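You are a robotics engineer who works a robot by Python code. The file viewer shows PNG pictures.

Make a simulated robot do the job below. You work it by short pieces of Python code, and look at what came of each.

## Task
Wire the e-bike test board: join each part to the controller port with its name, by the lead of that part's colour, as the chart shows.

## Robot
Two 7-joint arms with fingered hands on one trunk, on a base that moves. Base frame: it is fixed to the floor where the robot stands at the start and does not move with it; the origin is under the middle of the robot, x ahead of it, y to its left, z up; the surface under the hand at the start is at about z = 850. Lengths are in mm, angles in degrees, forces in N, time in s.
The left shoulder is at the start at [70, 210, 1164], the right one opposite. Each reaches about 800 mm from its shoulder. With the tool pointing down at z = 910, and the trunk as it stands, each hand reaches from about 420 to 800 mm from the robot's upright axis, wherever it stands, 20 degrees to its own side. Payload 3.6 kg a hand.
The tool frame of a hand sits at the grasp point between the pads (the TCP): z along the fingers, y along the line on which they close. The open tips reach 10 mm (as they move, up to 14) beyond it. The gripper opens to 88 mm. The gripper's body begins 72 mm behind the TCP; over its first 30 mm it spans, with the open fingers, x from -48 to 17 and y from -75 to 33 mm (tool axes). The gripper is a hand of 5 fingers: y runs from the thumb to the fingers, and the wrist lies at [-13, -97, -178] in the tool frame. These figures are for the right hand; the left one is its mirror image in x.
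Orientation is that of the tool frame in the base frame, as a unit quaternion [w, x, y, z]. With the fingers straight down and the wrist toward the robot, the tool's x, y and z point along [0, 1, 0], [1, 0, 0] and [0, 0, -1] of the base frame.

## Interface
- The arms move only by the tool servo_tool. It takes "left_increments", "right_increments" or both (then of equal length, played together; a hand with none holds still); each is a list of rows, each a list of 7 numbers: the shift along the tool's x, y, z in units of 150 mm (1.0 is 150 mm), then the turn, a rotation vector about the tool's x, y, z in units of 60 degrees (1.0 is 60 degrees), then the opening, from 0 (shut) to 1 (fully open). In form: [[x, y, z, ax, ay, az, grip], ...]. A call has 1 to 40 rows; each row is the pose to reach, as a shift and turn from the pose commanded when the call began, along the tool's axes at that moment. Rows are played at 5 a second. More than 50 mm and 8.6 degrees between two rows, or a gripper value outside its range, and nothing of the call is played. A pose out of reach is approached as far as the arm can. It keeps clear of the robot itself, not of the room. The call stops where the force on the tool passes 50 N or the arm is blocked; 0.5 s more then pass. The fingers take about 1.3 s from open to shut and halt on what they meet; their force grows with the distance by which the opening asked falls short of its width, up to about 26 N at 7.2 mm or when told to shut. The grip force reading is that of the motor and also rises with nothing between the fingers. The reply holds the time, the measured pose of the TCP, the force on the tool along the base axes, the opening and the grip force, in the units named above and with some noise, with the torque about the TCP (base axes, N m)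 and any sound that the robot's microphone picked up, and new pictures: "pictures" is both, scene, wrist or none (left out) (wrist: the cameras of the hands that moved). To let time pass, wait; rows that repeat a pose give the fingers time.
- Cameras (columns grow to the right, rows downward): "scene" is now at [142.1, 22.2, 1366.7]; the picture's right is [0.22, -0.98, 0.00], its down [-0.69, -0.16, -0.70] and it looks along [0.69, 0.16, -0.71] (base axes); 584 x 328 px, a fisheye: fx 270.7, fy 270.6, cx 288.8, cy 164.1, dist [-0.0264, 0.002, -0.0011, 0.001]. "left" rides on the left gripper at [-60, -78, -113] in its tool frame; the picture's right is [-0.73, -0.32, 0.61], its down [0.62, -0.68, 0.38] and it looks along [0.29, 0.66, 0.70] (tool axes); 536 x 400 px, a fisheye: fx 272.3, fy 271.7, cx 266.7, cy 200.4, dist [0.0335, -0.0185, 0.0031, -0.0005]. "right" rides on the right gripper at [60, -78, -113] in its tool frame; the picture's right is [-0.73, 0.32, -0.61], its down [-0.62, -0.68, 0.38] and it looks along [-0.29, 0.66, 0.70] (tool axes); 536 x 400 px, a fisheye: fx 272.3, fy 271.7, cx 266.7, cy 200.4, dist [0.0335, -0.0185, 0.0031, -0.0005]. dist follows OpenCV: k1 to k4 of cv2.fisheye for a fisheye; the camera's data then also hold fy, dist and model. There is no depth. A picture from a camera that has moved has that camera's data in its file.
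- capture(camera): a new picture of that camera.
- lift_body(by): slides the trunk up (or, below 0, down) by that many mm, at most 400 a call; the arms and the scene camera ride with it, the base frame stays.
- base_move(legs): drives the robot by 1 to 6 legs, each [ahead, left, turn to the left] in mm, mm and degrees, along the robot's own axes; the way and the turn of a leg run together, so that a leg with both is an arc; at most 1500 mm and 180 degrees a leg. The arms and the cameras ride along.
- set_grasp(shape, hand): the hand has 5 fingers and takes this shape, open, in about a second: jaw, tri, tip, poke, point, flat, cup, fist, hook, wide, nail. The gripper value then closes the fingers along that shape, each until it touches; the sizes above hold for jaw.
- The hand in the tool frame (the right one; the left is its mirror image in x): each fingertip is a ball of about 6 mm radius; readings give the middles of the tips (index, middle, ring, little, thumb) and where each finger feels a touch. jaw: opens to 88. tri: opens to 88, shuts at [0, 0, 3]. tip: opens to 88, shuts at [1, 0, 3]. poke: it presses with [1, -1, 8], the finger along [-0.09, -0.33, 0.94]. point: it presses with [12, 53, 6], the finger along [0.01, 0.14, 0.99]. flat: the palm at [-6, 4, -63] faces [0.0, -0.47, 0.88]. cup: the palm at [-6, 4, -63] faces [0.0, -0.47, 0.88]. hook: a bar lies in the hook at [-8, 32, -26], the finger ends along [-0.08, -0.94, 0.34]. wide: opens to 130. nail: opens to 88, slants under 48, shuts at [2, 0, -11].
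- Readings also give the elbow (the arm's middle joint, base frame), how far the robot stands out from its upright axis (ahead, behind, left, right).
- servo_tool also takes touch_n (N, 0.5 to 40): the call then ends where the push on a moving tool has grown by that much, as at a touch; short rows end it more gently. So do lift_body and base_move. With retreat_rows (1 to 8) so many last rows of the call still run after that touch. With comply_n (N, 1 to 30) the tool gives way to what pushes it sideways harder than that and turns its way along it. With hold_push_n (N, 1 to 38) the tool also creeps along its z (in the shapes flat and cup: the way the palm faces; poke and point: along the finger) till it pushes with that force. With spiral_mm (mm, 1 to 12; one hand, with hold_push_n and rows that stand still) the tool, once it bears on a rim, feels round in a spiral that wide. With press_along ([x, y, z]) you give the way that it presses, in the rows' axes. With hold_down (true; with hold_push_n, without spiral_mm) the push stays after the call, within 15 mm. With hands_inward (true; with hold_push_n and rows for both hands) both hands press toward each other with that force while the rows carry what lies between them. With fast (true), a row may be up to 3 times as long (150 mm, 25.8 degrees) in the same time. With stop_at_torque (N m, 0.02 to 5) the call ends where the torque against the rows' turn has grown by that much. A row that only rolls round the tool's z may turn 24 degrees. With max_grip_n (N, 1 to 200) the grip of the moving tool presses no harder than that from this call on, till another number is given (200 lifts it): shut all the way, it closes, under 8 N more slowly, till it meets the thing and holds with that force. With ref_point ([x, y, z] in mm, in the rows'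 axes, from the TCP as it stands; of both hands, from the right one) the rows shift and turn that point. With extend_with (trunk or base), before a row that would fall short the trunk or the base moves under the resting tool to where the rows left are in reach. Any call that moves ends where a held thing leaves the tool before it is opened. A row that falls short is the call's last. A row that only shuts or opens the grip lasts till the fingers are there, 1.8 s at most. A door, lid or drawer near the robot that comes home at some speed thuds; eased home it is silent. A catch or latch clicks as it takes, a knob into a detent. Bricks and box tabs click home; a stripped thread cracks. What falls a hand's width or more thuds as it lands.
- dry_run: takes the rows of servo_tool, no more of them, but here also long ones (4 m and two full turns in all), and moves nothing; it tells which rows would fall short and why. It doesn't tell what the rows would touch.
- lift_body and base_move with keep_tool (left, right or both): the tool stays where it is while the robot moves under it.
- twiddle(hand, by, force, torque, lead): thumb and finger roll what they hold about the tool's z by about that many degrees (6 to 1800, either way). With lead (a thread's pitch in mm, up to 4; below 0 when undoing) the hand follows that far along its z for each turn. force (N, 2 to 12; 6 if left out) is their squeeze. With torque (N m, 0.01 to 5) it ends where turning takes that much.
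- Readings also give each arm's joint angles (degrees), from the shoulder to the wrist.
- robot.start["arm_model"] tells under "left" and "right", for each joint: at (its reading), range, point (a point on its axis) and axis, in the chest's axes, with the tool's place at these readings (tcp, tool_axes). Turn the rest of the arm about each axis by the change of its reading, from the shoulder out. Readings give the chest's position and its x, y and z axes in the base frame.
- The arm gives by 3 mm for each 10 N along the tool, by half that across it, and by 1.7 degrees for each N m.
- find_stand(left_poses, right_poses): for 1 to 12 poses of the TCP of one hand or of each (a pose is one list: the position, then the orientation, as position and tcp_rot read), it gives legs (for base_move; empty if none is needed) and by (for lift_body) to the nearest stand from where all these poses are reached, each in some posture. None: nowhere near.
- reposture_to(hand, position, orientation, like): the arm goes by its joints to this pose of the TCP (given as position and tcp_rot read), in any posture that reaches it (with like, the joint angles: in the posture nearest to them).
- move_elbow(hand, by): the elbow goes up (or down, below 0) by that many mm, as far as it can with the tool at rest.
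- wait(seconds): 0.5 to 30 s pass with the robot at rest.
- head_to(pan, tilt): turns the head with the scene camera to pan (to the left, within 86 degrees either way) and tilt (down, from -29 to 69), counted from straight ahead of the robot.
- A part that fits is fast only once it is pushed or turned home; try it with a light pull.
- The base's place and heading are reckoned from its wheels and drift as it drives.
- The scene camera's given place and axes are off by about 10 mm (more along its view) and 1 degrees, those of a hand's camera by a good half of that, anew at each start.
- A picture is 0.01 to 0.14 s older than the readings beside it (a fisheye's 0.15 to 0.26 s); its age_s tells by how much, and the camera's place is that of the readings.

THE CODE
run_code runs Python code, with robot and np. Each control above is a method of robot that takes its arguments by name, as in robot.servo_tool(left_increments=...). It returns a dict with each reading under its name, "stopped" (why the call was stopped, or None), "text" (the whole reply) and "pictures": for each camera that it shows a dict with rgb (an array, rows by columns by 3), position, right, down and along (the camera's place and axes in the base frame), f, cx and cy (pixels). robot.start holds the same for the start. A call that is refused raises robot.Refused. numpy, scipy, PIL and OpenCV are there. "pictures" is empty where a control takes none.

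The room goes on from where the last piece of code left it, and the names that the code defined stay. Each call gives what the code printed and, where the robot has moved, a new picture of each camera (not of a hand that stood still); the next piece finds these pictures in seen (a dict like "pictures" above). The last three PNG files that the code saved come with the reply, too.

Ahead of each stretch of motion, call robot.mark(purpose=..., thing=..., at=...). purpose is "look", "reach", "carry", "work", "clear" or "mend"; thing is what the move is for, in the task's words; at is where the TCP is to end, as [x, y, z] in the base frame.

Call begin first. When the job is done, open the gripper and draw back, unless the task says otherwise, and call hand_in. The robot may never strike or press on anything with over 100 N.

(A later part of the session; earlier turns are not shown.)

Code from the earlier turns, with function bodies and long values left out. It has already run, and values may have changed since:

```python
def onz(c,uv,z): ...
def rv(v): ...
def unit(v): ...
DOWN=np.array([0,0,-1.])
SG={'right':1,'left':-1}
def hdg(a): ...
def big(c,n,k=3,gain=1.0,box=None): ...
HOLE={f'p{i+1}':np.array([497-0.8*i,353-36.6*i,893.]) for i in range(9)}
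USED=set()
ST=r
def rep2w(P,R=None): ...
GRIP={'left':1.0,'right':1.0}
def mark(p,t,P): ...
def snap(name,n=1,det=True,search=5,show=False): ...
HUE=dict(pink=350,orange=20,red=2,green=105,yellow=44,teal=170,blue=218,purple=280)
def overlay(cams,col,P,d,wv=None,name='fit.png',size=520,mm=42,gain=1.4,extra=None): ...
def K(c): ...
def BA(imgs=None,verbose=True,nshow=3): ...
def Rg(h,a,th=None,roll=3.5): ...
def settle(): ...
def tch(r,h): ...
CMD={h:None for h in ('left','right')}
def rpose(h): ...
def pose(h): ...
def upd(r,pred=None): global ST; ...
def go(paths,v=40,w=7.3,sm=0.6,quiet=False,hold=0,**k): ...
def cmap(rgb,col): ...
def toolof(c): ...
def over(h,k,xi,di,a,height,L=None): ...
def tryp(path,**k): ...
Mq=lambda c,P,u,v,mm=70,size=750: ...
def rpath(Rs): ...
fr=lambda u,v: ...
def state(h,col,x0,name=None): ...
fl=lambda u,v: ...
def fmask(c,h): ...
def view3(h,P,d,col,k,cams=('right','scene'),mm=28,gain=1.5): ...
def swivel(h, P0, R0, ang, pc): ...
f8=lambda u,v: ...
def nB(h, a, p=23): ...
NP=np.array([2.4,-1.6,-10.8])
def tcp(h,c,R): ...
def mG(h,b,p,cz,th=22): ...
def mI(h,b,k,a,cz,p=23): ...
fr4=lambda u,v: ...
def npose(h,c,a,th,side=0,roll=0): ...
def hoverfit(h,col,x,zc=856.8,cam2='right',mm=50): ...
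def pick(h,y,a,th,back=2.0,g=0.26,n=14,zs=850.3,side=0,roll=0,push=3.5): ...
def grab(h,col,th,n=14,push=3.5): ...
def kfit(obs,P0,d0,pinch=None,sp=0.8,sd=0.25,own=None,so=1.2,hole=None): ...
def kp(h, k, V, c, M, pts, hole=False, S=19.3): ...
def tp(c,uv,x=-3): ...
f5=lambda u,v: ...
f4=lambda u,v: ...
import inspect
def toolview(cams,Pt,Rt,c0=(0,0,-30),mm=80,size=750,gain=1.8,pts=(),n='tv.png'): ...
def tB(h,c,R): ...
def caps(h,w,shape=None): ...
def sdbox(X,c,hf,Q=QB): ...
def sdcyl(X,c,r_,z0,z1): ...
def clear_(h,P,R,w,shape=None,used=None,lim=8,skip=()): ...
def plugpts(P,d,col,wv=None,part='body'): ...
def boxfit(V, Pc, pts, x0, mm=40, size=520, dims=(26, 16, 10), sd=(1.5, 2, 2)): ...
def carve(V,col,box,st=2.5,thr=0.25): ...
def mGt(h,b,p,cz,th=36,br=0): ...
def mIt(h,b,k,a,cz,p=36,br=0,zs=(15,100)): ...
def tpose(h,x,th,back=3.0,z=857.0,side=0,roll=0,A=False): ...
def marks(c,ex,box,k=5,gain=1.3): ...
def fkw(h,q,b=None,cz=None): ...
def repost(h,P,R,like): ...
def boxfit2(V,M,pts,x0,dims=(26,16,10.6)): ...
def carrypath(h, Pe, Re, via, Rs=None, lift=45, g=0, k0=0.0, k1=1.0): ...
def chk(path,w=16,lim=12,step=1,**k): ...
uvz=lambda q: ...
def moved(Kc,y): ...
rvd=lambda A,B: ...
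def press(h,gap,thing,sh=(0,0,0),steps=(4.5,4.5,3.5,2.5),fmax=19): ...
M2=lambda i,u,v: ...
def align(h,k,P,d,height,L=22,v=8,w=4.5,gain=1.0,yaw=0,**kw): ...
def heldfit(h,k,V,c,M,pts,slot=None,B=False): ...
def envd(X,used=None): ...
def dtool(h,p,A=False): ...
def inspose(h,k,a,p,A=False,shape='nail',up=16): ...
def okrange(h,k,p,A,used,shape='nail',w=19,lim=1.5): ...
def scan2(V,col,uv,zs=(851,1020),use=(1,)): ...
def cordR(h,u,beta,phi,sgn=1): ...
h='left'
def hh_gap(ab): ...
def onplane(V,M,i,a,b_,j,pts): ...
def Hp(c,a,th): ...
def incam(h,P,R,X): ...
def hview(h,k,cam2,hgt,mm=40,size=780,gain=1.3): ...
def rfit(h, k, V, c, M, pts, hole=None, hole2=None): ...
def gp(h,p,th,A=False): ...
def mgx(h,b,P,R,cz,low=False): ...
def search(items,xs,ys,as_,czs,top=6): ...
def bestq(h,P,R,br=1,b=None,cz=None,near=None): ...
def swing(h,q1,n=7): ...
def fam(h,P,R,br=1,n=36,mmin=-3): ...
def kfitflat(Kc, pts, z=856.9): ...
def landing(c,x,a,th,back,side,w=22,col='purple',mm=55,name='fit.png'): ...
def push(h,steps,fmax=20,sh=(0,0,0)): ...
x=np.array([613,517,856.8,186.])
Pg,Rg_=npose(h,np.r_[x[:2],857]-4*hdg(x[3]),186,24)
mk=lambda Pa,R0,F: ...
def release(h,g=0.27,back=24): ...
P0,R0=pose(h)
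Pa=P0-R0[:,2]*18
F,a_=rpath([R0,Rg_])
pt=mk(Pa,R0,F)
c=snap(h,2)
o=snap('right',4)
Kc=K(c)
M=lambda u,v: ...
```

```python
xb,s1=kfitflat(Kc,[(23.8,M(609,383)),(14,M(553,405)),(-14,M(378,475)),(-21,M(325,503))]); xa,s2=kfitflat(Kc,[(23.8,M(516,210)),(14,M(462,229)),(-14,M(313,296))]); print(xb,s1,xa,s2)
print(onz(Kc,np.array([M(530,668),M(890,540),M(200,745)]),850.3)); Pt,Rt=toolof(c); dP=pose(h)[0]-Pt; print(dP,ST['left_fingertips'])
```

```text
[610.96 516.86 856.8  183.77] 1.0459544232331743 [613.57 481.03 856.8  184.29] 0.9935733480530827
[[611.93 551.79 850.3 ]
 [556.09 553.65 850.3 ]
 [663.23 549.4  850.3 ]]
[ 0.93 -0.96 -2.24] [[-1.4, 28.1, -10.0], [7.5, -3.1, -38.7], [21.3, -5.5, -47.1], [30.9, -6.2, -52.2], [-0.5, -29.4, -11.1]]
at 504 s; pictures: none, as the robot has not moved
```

```python
def part(h,x,side,th=24,g0=0.5,back=3.5,hz=3.5,dP=np.zeros(3),a=None,shift=0):
    # side: +1 the index goes into the gap, -1 the thumb; narrowing the fingers draws the plug clear of its neighbour
    R=Rg(h,x[3] if a is None else a,th,0); tip=np.array(ST[h+'_fingertips'][0 if side>0 else 4]); y0=(28.3 if side>0 else -29.3)+side*(g0-0.5)*48
    Pd=np.r_[x[:2]+0.7*dP[:2],857+hz]-back*hdg(x[3])+side*14.3*R[:,1]-R@[SG[h]*1.0,y0,-10.5]; return Pd,R
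Pd,R_=part(h,xb,1,dP=dP); print(Pd)
r=go({h:[(Pd+[0,0,13],R_,0.5),(Pd,R_,0.5)]},v=6,sm=0.3,touch_n=2.5,quiet=True); print(pose(h)[0],r[h+'_force'],r.get(h+'_touch'))
P1,_=pose(h)
r=go({h:[(P1,R_,0.42),(P1,R_,0.34),(P1+[0,0,-0.5],R_,0.26)]},v=0.8,hold=1,quiet=True); settle(); tch(ST,h); print(ST[h+'_force'])
def near(h,mm=50,gain=1.8):
    c=snap(h,2); BA(verbose=False); Kc=K(c); Pt,Rt=toolof(c); Pc=Pt+Rt@(NP*[SG[h],1,1]); print('pinch',Pc,'dP',pose(h)[0]-Pt)
    overlay([Kc],None,Pc,DOWN,mm=mm,size=800,gain=gain,extra=[Pc]); return c,Kc,pose(h)[0]-Pt,(lambda u,v:Mq(Kc,Pc,u,v,mm,800))
c,Kc,dP,M=near(h,gain=1.5)
```

```text
[610.83 530.17 850.5 ]
[610.73 530.01 850.77] [-0.3, 0.7, 0.7] None
   w 22.8 gf 0.0 tips [-2.0, 17.5, -9.8] [-1.6, -18.2, -12.2] touch None
[-0.3, -0.6, -1.2]
pinch [613.12 532.8  862.47] dP [ 0.5  -1.26 -1.16]
at 509 s; pictures: scene, left, fit.png
```

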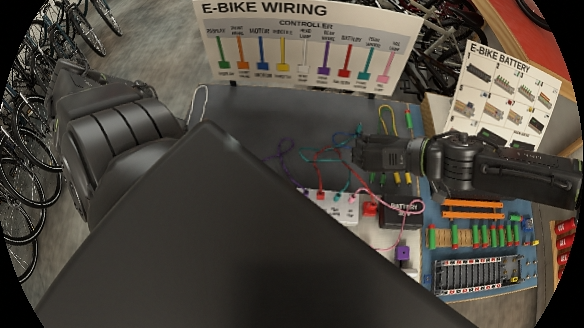

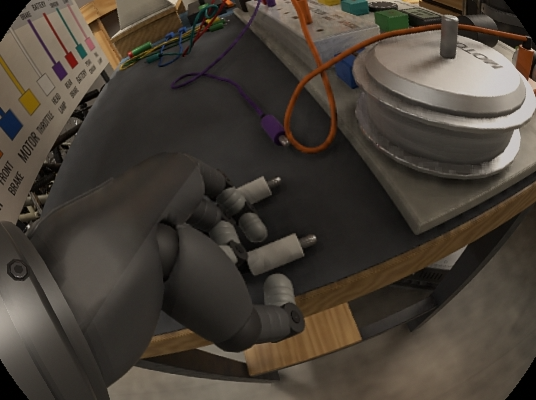

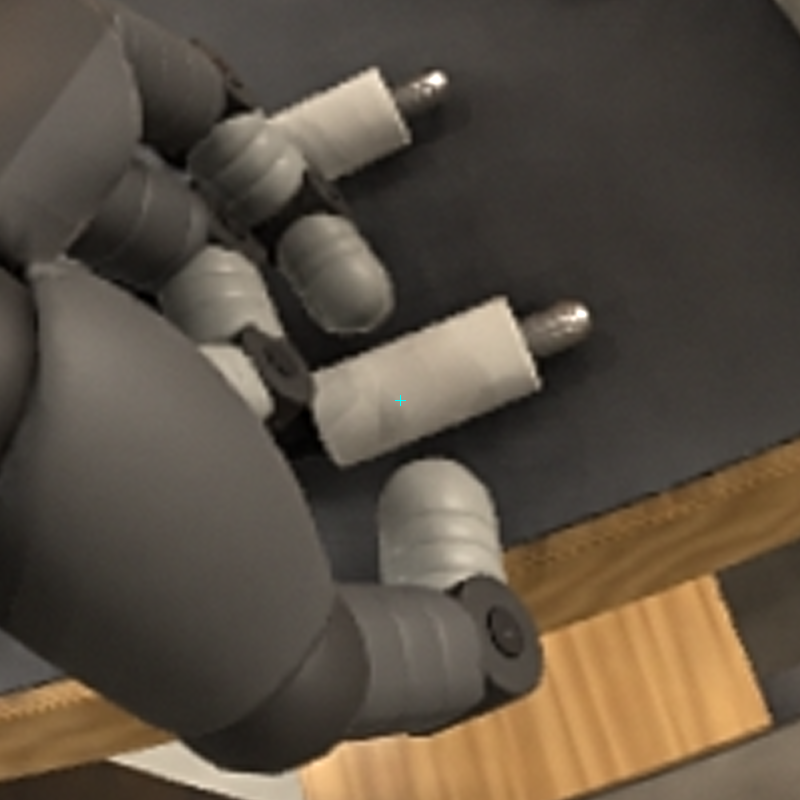

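```python
def take(h,col,Kc,pts,dP,th=24,back=3.5,side=0,g=0.24,a=None):
    x,s1=kfitflat(Kc,pts); y=x+np.r_[0.7*dP[:2],0,0]; print(x,round(s1,2))
    Pg,R=npose(h,np.r_[y[:2],854.3]-back*hdg(y[3]),y[3] if a is None else a,th,side); z0=pose(h)[0][2]-Pg[2]
    r=go({h:[(Pg+[0,0,min(7,z0-1.5)],R,g),(Pg,R,g)]},v=4.5,sm=0.3,touch_n=2.5,quiet=True); print('pinch z %.1f'%(pose(h)[0]+R@(NP*[SG[h],1,1]))[2],r[h+'_force'],r.get(h+'_touch'))
    return grab(h,col,th)
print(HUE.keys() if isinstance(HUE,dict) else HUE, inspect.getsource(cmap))
xi,di=take(h,'white',Kc,[(23.8,M(592,318)),(14,M(523,341)),(-14,M(325,420))],dP,back=3.5,g=0.23)
```

```text
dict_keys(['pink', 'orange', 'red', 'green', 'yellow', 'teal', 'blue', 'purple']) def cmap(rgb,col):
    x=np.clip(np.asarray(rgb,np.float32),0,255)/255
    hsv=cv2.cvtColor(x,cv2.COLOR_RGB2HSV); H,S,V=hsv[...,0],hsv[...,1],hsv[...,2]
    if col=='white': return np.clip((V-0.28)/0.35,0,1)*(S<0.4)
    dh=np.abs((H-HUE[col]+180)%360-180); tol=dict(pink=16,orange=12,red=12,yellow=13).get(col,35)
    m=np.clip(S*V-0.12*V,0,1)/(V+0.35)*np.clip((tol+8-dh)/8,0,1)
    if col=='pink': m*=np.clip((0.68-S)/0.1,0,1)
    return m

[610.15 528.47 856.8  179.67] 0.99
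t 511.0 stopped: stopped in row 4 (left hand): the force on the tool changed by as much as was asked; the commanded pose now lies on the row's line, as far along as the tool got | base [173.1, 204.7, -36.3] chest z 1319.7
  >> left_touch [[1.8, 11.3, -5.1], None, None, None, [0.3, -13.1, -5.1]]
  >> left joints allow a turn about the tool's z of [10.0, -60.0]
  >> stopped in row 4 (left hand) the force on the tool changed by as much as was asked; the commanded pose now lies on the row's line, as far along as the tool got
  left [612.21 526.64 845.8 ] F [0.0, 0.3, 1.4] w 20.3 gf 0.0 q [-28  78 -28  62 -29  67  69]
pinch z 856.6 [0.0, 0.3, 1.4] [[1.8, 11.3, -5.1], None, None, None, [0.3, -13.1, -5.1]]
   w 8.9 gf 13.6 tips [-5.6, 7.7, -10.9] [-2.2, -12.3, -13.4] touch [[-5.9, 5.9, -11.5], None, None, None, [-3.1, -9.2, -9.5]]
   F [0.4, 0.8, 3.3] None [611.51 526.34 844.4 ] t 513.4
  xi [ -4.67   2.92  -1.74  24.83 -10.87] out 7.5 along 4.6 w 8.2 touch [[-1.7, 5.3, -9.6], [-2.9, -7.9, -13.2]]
at 514 s; pictures: scene, left, fit.png
```

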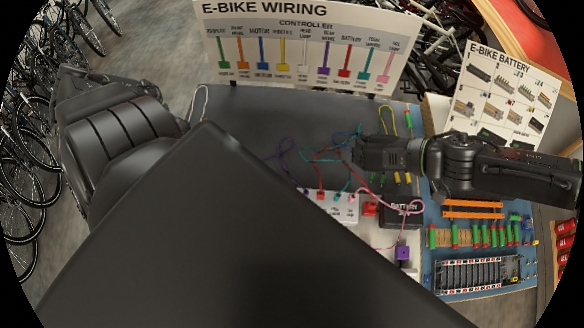

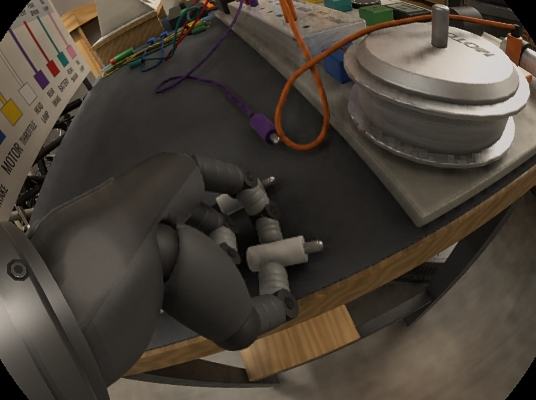

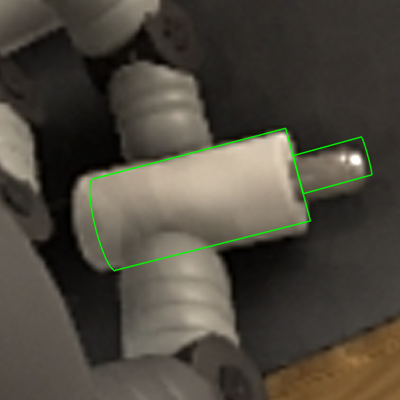

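```python
P0,R0=pose(h); mark('carry','white plug to the HEAD LAMP port',HOLE['p5']+[0,-10,16])
r=go({h:[(P0+[0,-3,15],R0,0),(P0+[0,-15,38],R0,0)]},v=14); settle(); tch(ST,h)
c,Kc,dP,M=near(h,mm=35,gain=1.6)
```

```text
t 515.7 stopped: None | base [173.1, 204.7, -36.3] chest z 1319.1
  >> left_touch [[-2.7, 5.2, -9.9], None, None, None, [-3.0, -8.1, -11.3]]
  >> left joints allow a turn about the tool's z of [20.0, -60.0]
  left [611.82 510.96 882.2 ] F [0.6, 0.7, -0.1] w 6.9 gf 7.0 q [-39  90 -28  74 -13  61  64]
   w 6.9 gf 6.1 tips [-3.2, 9.1, -9.9] [-2.2, -12.4, -11.3] touch [[-2.4, 4.9, -10.1], None, None, None, [-3.1, -7.7, -11.6]]
pinch [612.59 512.55 893.41] dP [ 1.8  -0.2  -0.64]
at 516 s; pictures: scene, left, fit.png
```

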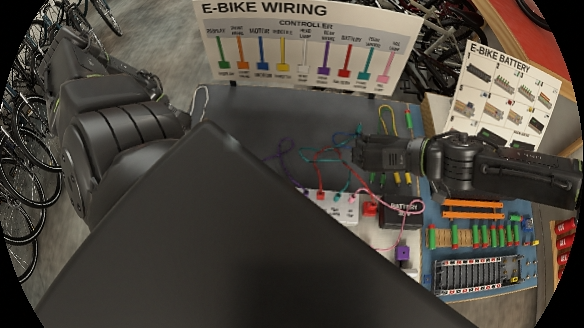

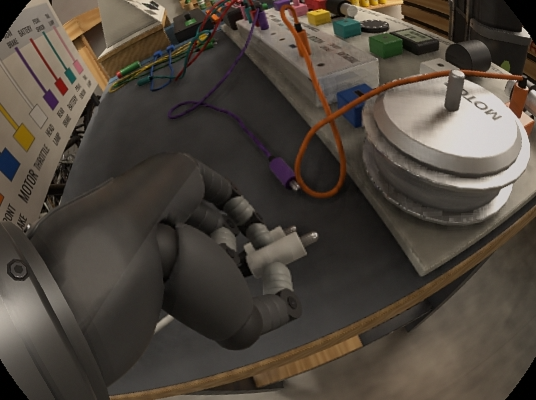

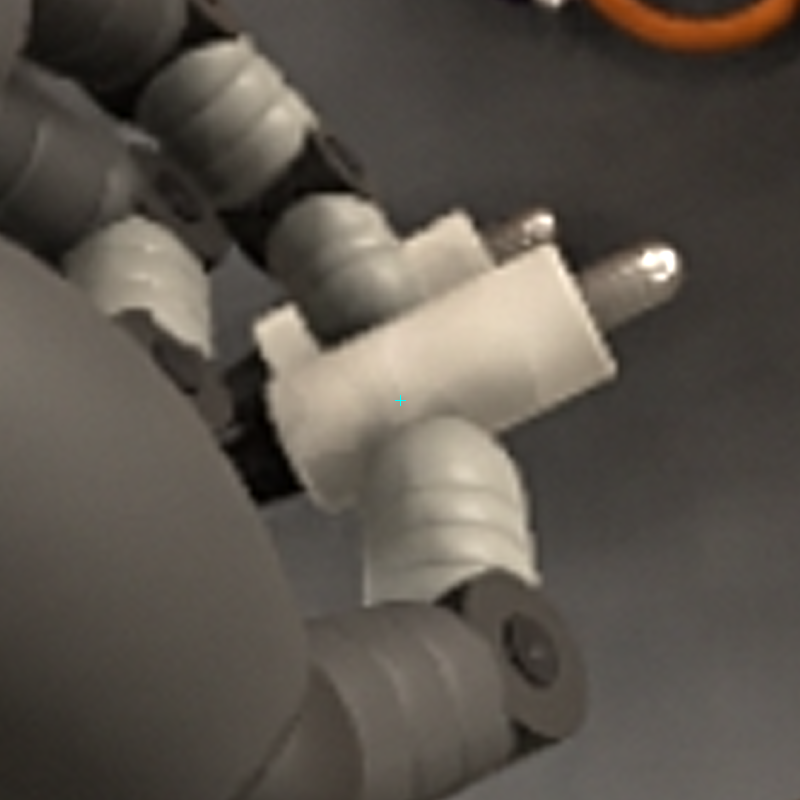

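```python
xi=np.array([-5.6,-1.7,-9.3,21,0]); di=dtool(h,21)
Pe,Re=over(h,'p5',xi,di,-82,14); print(Pe,clear_(h,Pe-[0,0,24],Re,19,lim=12))
path,a_=carrypath(h,Pe,Re,[(628,420,950),(618,315,985),(550,240,978),(498,205,955)],lift=8,k1=0.85); print(a_)
ok=chk({h:path},v=28,w=6,step=3) and tryp({h:path+[(Pe-[0,0,30],Re,0)]},v=28,w=6)
if ok:
    r=go({h:path},v=28,w=6); settle(); tch(ST,h)
    V,c,M=hview(h,'p5','right',26,mm=38)
```

```text
[492.39 196.07 936.48] [(6.8, 'plug_p2', 'palm'), (10.6, 'ctrl', 'th1')]
117.49340447482045
[613 505 891] m 0 chart 999 []
[622 456 926] m 23 chart 999 []
[626 401 956] m 26 chart 999 []
[621 342 976] m 28 chart 142 []
[595 289 983] m 30 chart 163 []
[551 243 977] m -7 chart 194 []
[498 202 947] m 29 chart 237 []
[492 196 936] m 30 chart 241 []
22 rows every row is in reach
26 rows every row is in reach
t 521.7 stopped: None | base [173.1, 204.7, -36.3] chest z 1319.2
  >> left_touch [[-2.9, 5.4, -11.1], None, None, None, [-2.8, -8.0, -10.7]]
  >> left joints allow a turn about the tool's z of [40.0, -250.0]
  left [491.98 196.15 936.97] F [0.3, -0.6, 1.1] w 7.3 gf 6.2 q [-10  76 -50 115 -20  38 -34]
   w 7.4 gf 6.1 tips [-3.1, 7.9, -9.9] [-4.2, -13.1, -12.2] touch [[-2.6, 4.8, -9.6], None, None, None, [-2.8, -8.4, -10.6]]
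[489.44 197.53 937.73] [491.85 196.26 937.31] ['p3', 'p4'] 1
at 522 s; pictures: scene, left, fit.png
```

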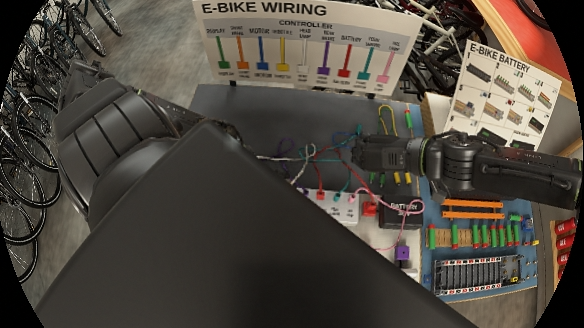

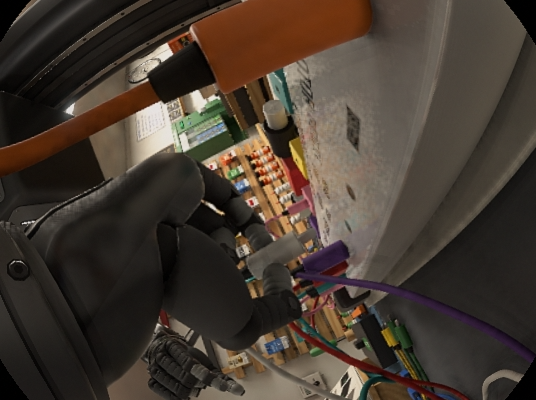

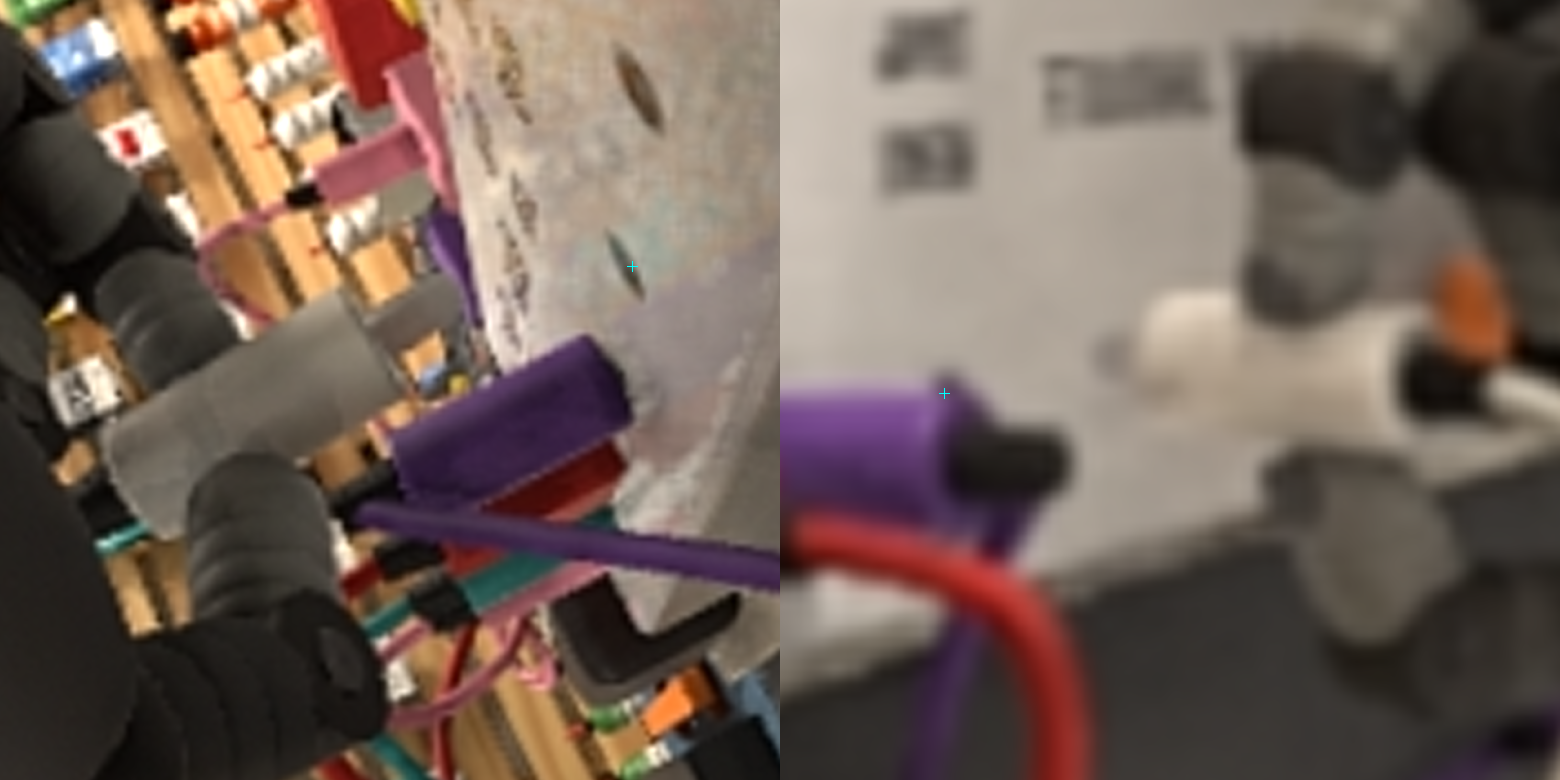

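```python
P,d=rfit(h,'p5',V,c,M,[(0,'e',457,291),(0,'f',371,343),(0,'r',130,482),(1,'f',1162,352),(1,'r',1405,374),(1,'a',1485,383)],hole=(626,266),hole2=(946,388))
def aligned(h,k,P,d,height,L=23.5):
    P0,R0=pose(h); ax=np.cross(d,DOWN); Q_=rv(unit(ax)*np.arcsin(np.linalg.norm(ax))); C1=HOLE[k]+[0,0,height+L]; return C1+Q_@(P0-P),Q_@R0
Pq,Rq=aligned(h,'p5',P,d,-10); print(clear_(h,Pq,Rq,10,lim=12),clear_(h,Pq,Rq,23,lim=12),np.round(Pq+Rq@[-63,-84,-120]))
```

```text
centre [-2.6   1.53 38.34] dir [-0.07  0.04 -1.  ] tip [-4.34  2.47 14.92] res 1.3 cam [ 0.46 -0.78 -0.73] pitch 18 side 4 along 2.7
[(4.6, 'plug_p2', 'palm'), (9.2, 'ctrl', 'idx2')] [(4.6, 'plug_p2', 'palm'), (8.8, 'ctrl', 'idx2')] [560. 339. 896.]
at 522 s; pictures: none, as the robot has not moved
```

```python
def aligned(h,k,P,d,height,L=23.5,yaw=0):
    P0,R0=pose(h); ax=np.cross(d,DOWN); Q_=rv([0,0,-np.radians(yaw)])@rv(unit(ax)*np.arcsin(np.linalg.norm(ax))); C1=HOLE[k]+[0,0,height+L]; return C1+Q_@(P0-P),Q_@R0
Pq,Rq=aligned(h,'p5',P,d,-10,yaw=8); print(clear_(h,Pq,Rq,23,lim=15))
if tryp({h:[(*aligned(h,'p5',P,d,3,yaw=8),0),(Pq-[0,0,6],Rq,0)]},v=8,w=4.5):
    P,d=align(h,'p5',P,d,3,L=23.5,yaw=8); settle(); tch(ST,h)
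    V,c,M=hview(h,'p5','right',16,mm=26,gain=1.4)
```

```text
[(8.8, 'ctrl', 'idx2'), (11.4, 'plug_p2', 'palm')]
7 rows every row is in reach
   None F [0.4, -0.7, -0.6] gf 6.5
   w 7.4 gf 6.5 tips [-3.1, 7.9, -9.9] [-4.2, -13.1, -12.2] touch [[-2.4, 5.5, -10.4], None, None, None, [-2.9, -8.0, -11.3]]
[490.03 195.76 926.51] [492.14 195.53 925.94] [] 1
at 524 s; pictures: scene, left, fit.png
```

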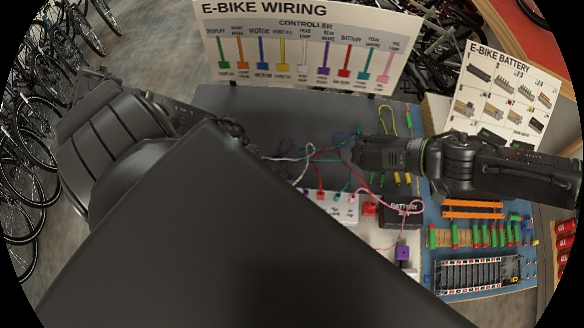

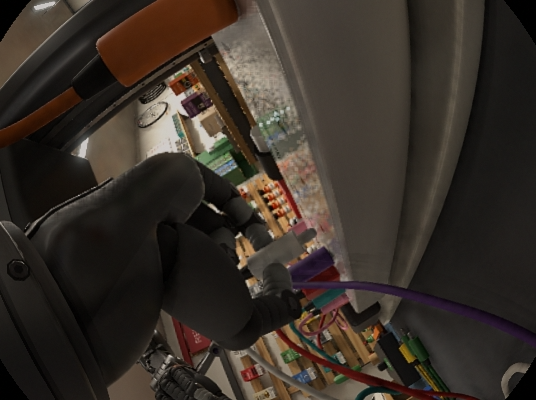

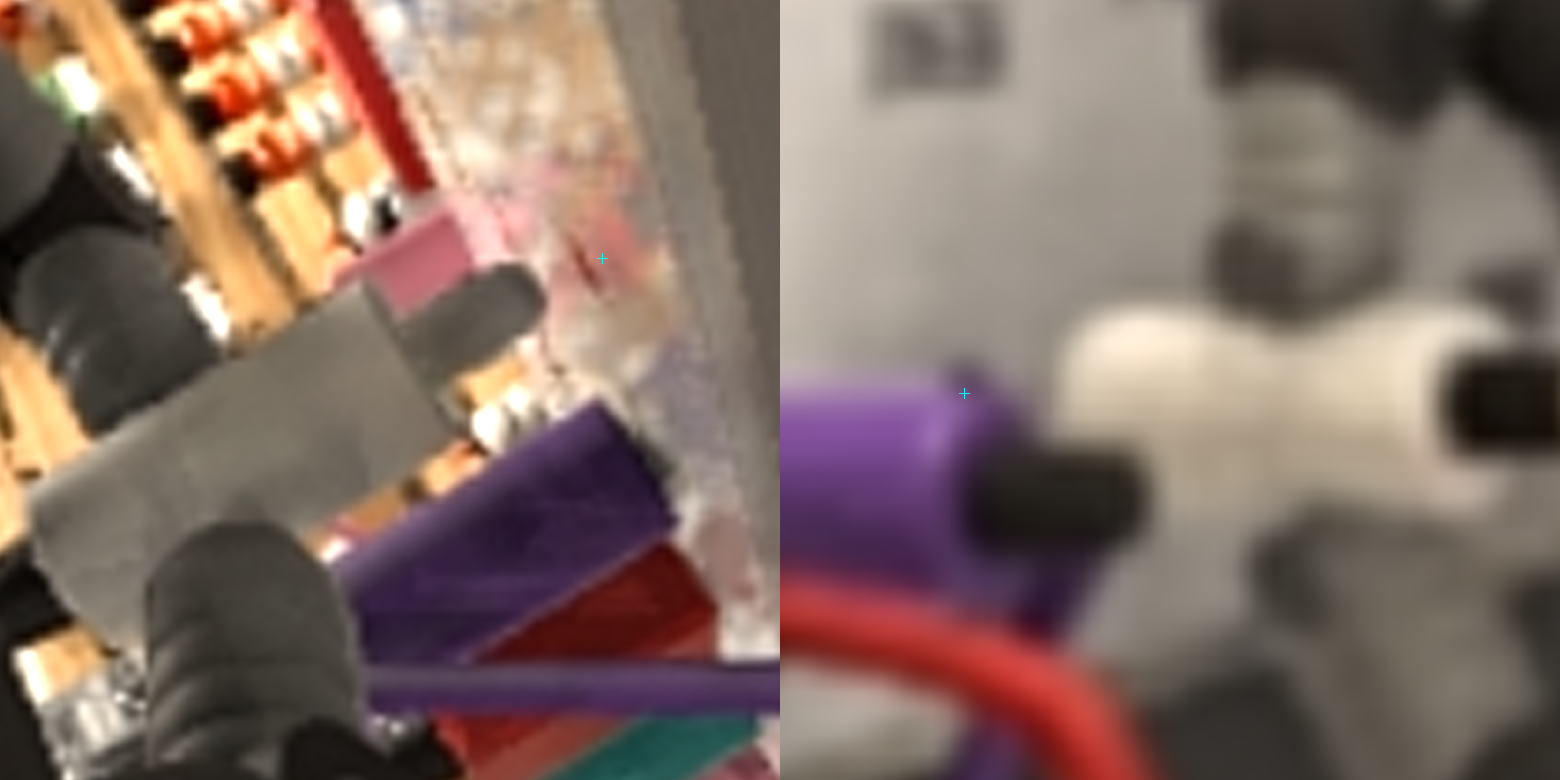

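```python
P,d=rfit(h,'p5',V,c,M,[(0,'e',546,284),(0,'f',410,357),(0,'r',72,558),(1,'a',1110,402),(1,'a',1465,402)],hole=(588,263),hole2=(962,387))
def pressr(h,gap,thing,sh=(0,0,0),bias=(0.4,0.8,0.6,0.3),steps=(4.5,4.0,3.0,2.2),fmax=19):
    P0,R0=pose(h); mark('work',thing,P0+[0,0,-gap-10]); ty=-unit(R0[:,1]*[1,1,0]); sh=np.array(sh,float)
    for i,s in enumerate(steps):
        P0,R0=pose(h); wp=[(P0+(sh if i==0 else 0)+bias[i]*ty+[0,0,-s-(gap if i==0 else 0)],R0,0)]
        if i==0 and np.linalg.norm(sh)>0.3: wp=[(P0+sh+[0,0,-max(0.3,gap-2.5)],R0,0)]+wp
        r=go({h:wp},v=2.2 if i==0 else 1.5,sm=0.3,hold=1,quiet=True,touch_n=(9 if i==0 else max(3,fmax-F[2])))
        F=np.array(r[h+'_force']); sn='snap' in r['text'] or 'click' in r['text']
        print('  step',i,np.round(rep2w(*rpose(h))[0],1),'F',F,'w',r[h+'_gripper_width'],'thumb',r[h+'_fingertips'][4],'SNAP' if sn else '',(r['stopped'] or '')[:20])
        if sn or r['stopped'] or (i==0 and F[2]>7): break
    return sn
tip=P+23.5*d-HOLE['p5']; sn=pressr(h,tip[2],'white plug into the HEAD LAMP port',sh=np.r_[-0.7*np.clip(tip[:2],-1.2,1.2),0])
V,c,M=view3(h,HOLE['p5']+[0,0,14],DOWN,'white','p5',cams=('right',),mm=32)
```

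```text
centre [ 0.77  2.21 26.24] dir [ 0.02  0.02 -1.  ] tip [1.31 2.69 2.75] res 1.5 cam [ 1.28  1.14 -0.75] pitch 17 side 3 along 3.3
  step 0 [490.1 193.8 919.1] F [-2.4 -0.7  2.3] w 7.5 thumb [-1.3, -10.3, -12.4]  
  step 1 [492.7 194.1 915.4] F [-0.6 -0.1  7.3] w 7.6 thumb [-1.3, -10.3, -12.4]  
  step 2 [492.1 192.  914.8] F [-2.1  0.3 10.1] w 7.6 thumb [-1.3, -10.3, -12.4]  
  step 3 [493.1 193.8 911.7] F [-2.2 -0.7  9.7] w 7.9 thumb [-1.3, -10.3, -12.4] SNAP 
   w 7.9 gf 14.0 tips [-2.5, 7.6, -10.5] [-1.3, -10.3, -12.4] touch [[-3.1, 5.2, -10.8], None, None, None, [-1.5, -7.8, -11.8]]
holes [0, 1]
at 531 s; pictures: scene, left, fit.png
```

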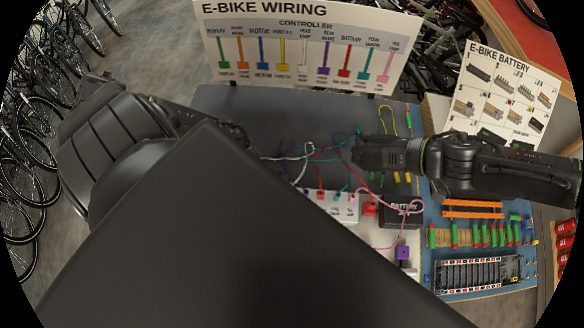

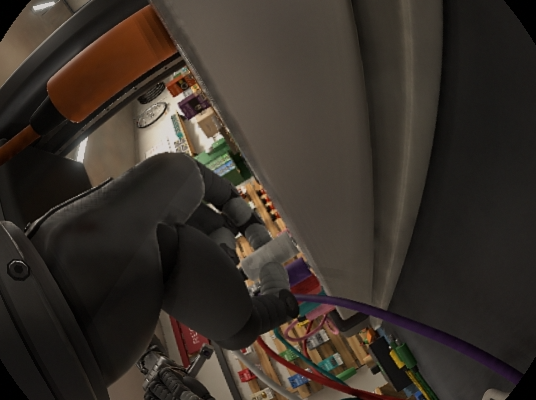

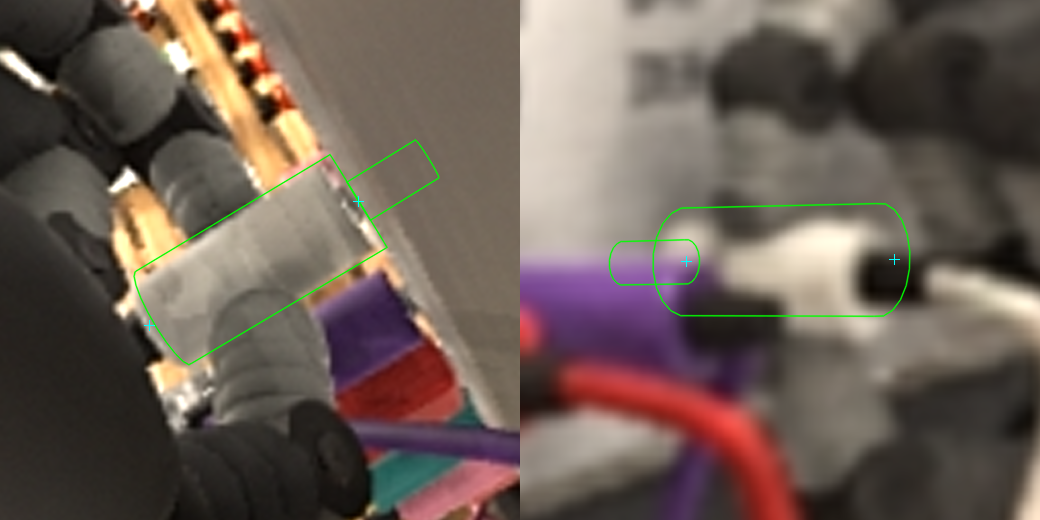

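```python
push(h,(2.2,),fmax=16)
V,c,M=view3(h,HOLE['p5']+[0,0,14],DOWN,'white','p5',cams=('right',),mm=32); print(ST[h+'_force'])
cR=snap('right',6); cS=snap('scene',6); big(cR,'r.png',k=2.6,gain=1.4); big(cS,'s.png',k=5,gain=1.4,box=(180,70,440,230))
```

```text
push [493.2 194.1 909.2] F [-0.4 -0.5 10.6] w 7.9 thumb [-1.3, -10.3, -12.4]  
   w 8.0 gf 13.8 tips [-2.5, 7.6, -10.5] [-1.3, -10.3, -12.4] touch [[-3.1, 5.8, -11.1], None, None, None, [-2.1, -7.9, -12.8]]
holes [0, 2]
[-1.0, 0.5, 11.5]
at 532 s; pictures: scene, fit.png, r.png, s.png
```

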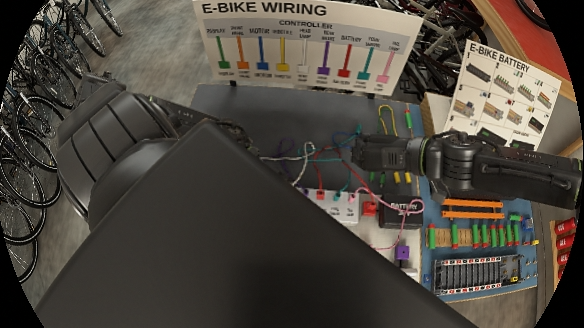

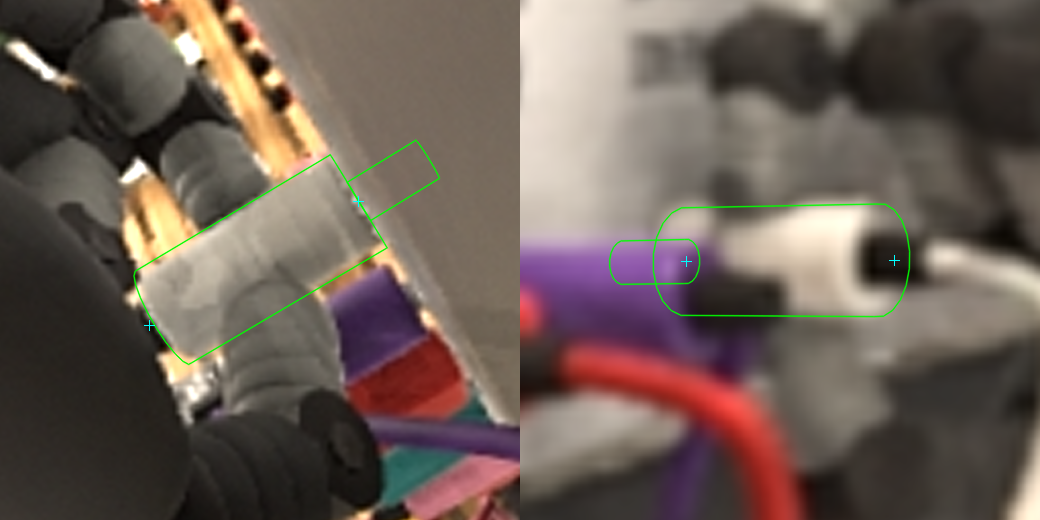

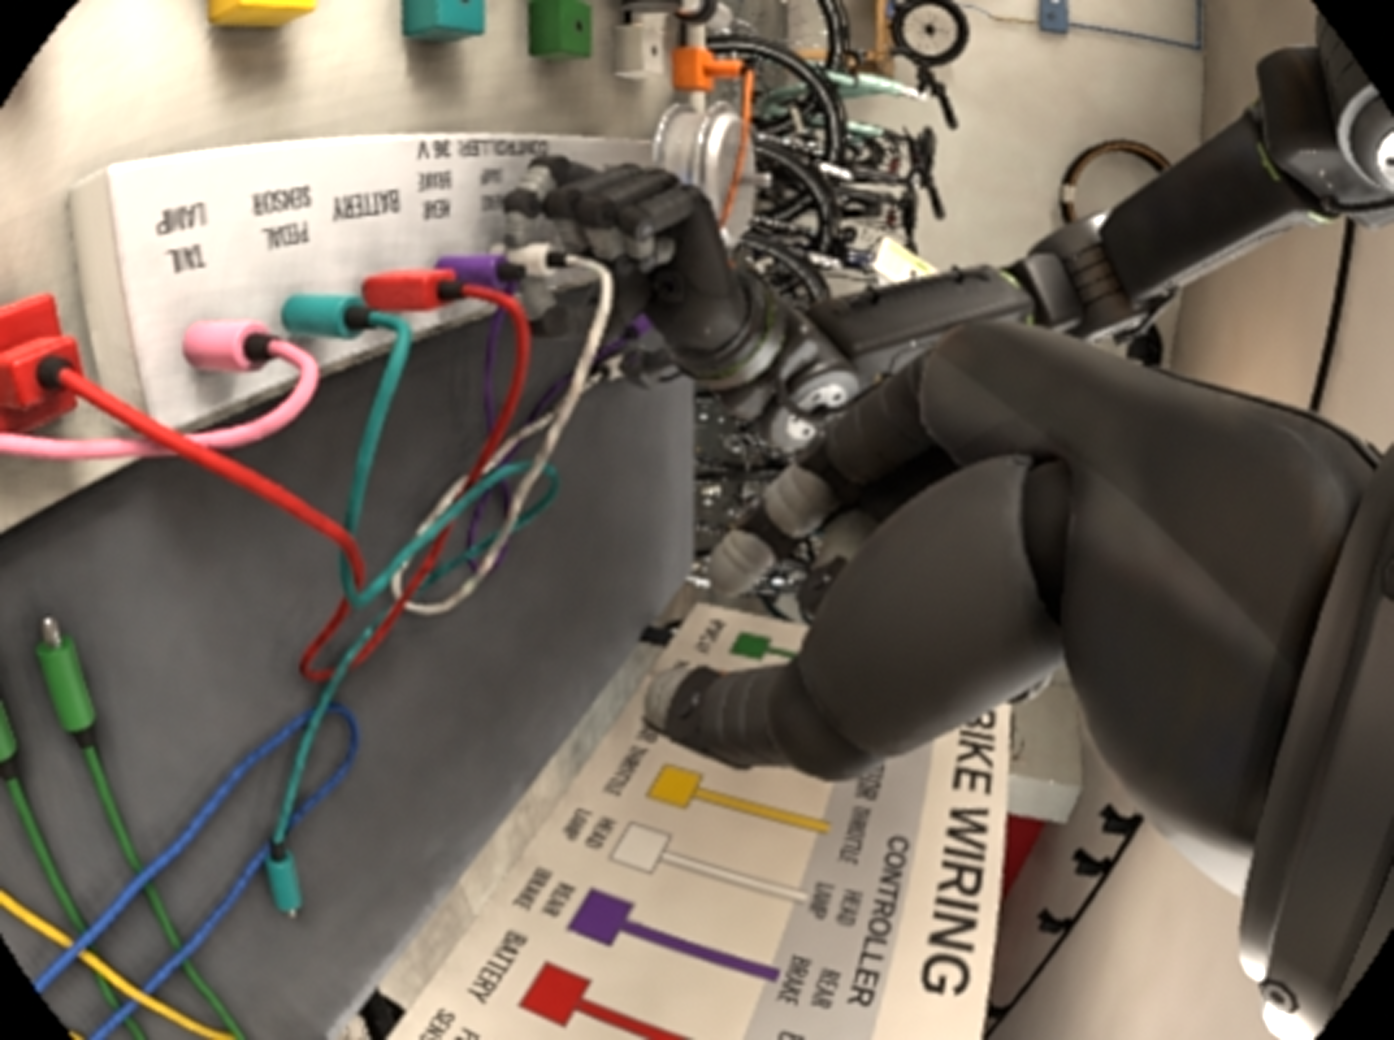

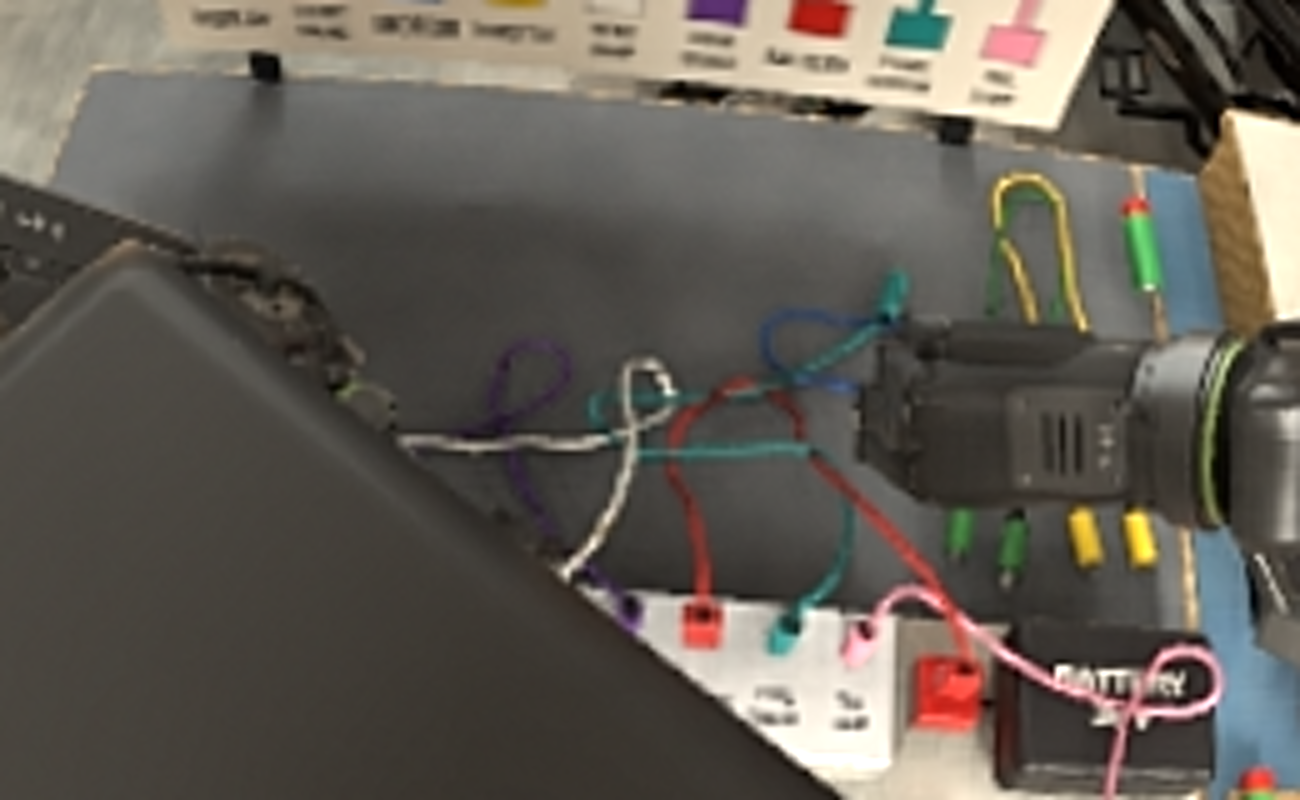

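```python
USED.add('p5')
r=release(h,0.26,18)
P0,R0=pose(h); Pa=P0-R0[:,2]*18; Rg_=Rg(h,150,20,0); F,a_=rpath([R0,Rg_])
pt=[(Pa,R0,0.27),(Pa+[14,2,45],R0,0.27),(np.array([560,270,998]),F(0.3),0.27),(np.array([610,370,990]),F(0.75),0.27)]
if tryp({h:pt},v=34):
    mark('reach','white lead, second plug',[600,400,850]); r=go({h:pt},v=34); settle(); c=snap(h,2); o=snap('right',4); BA(verbose=False); big(c,'l.png',k=2.6,gain=1.6)
```

```text
w 24.0 gf 0.0 tips [-1.6, 17.9, -11.7] [-0.8, -18.0, -11.2] touch [None, [7.4, -0.5, -20.6], None, None, None]
   F [-0.6, 0.5, 1.5] None
16 rows every row is in reach
t 537.4 stopped: None | base [173.1, 204.7, -36.3] chest z 1318.5
  >> left joints allow a turn about the tool's z of [170.0, -80.0]
  left [610.21 369.8  990.03] F [-0.5, 0.6, -0.2] w 24.0 gf 0.0 q [-25 114 -35 108  -9  50  32]
at 538 s; pictures: scene, left, l.png
```

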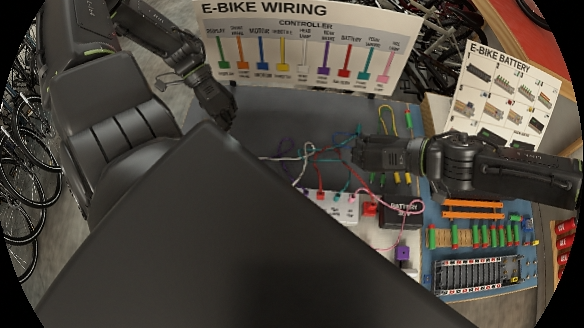

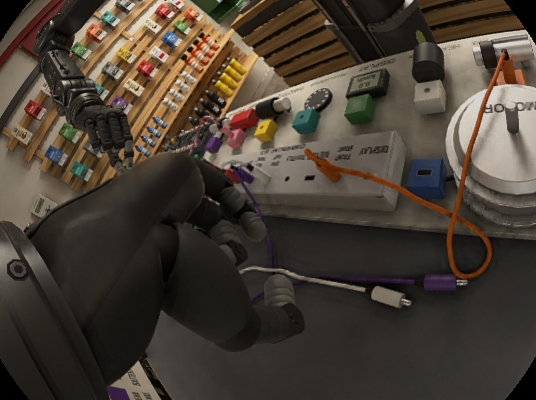

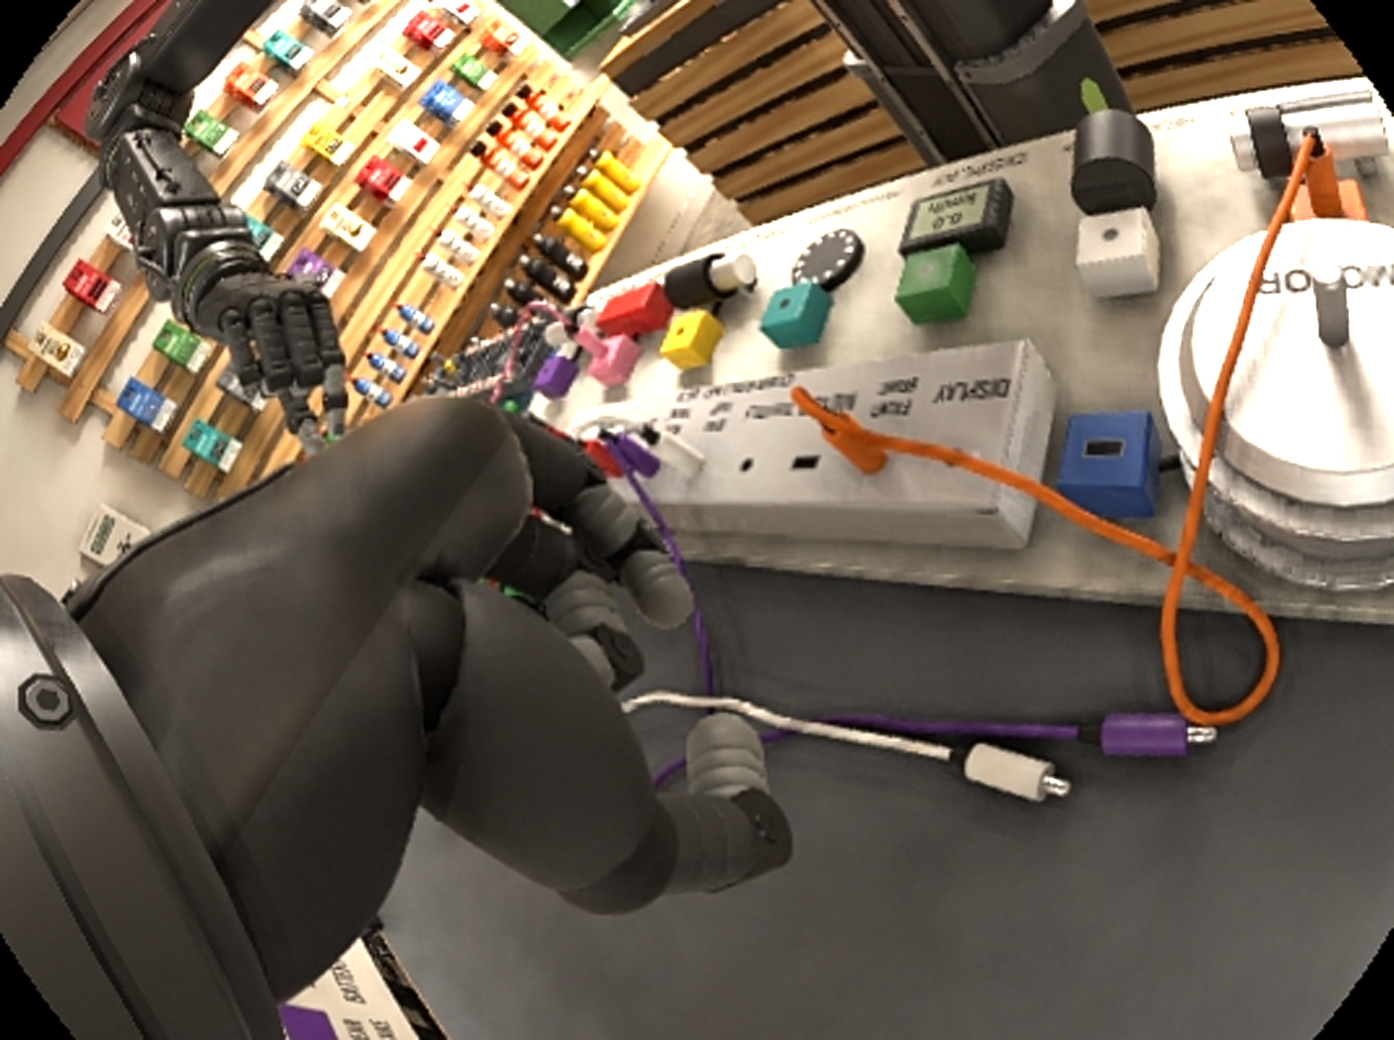

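```python
Kc=K(c); u_=lambda u,v:np.array([u,v])/2.6-0.31
xw,s1=kfitflat(Kc,[(23.8,u_(1069,788)),(14,u_(1046,782)),(-14,u_(968,762)),(-21,u_(950,754))]); xp,s2=kfitflat(Kc,[(23.8,u_(1215,735)),(14,u_(1187,735)),(-14,u_(1102,734)),(-21,u_(1079,733))]); print(xw,s1,xp,s2)
W3=(*xw[:2],xw[3]); P3=(*xp[:2],xp[3])
XS=(-20,30,80,130); YS=(140,200,260,320,380); AS=(0,15,30,45); CZ=(1250,1320,1380)
for a in (-20,-5,10):
    print('white',a); _=search([('right',*gp('right',W3,25)),('right',*inspose('right','white',a,22)),('right',*gp('right',P3,25))],XS,YS,AS,CZ,top=4)
print('left A'); 
for a in (135,160): _=search([('left',*gp('left',W3,48,True)),('left',*inspose('left','white',a,48,True))],(0,60,120,180),(0,100,200,300),(-36,-15,10,30,50),(1250,1320),top=3)
```

```text
[598.02 380.46 856.8   86.5 ] 1.0527520150408574 [578.48 425.19 856.8   96.54] 1.0265019898742755
white -20
   (38, (-20, 380, 15), 1380, [44, 38, 42])
   (38, (-20, 380, 30), 1380, [54, 38, 58])
   (37, (30, 380, 0), 1320, [42, 37, 38])
   (35, (-20, 380, 15), 1320, [50, 35, 54])
white -5
   (43, (-20, 320, 30), 1380, [50, 43, 54])
   (42, (-20, 380, 15), 1380, [44, 47, 42])
   (42, (30, 320, 15), 1380, [46, 42, 42])
   (41, (-20, 380, 30), 1380, [54, 41, 58])
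white 10
   (44, (-20, 260, 30), 1380, [48, 49, 44])
   (44, (-20, 320, 30), 1380, [50, 44, 54])
   (43, (-20, 200, 45), 1380, [43, 45, 48])
   (43, (-20, 260, 45), 1380, [45, 43, 49])
left A
   (27, (120, 0, -36), 1250, [27, 28])
   (22, (120, 0, -36), 1320, [30, 22])
   (19, (180, 0, -36), 1250, [19, 33])
   (25, (120, 100, -36), 1320, [25, 26])
   (22, (180, 0, -36), 1320, [22, 27])
   (21, (180, 100, -36), 1320, [21, 35])
at 538 s; pictures: none, as the robot has not moved
```

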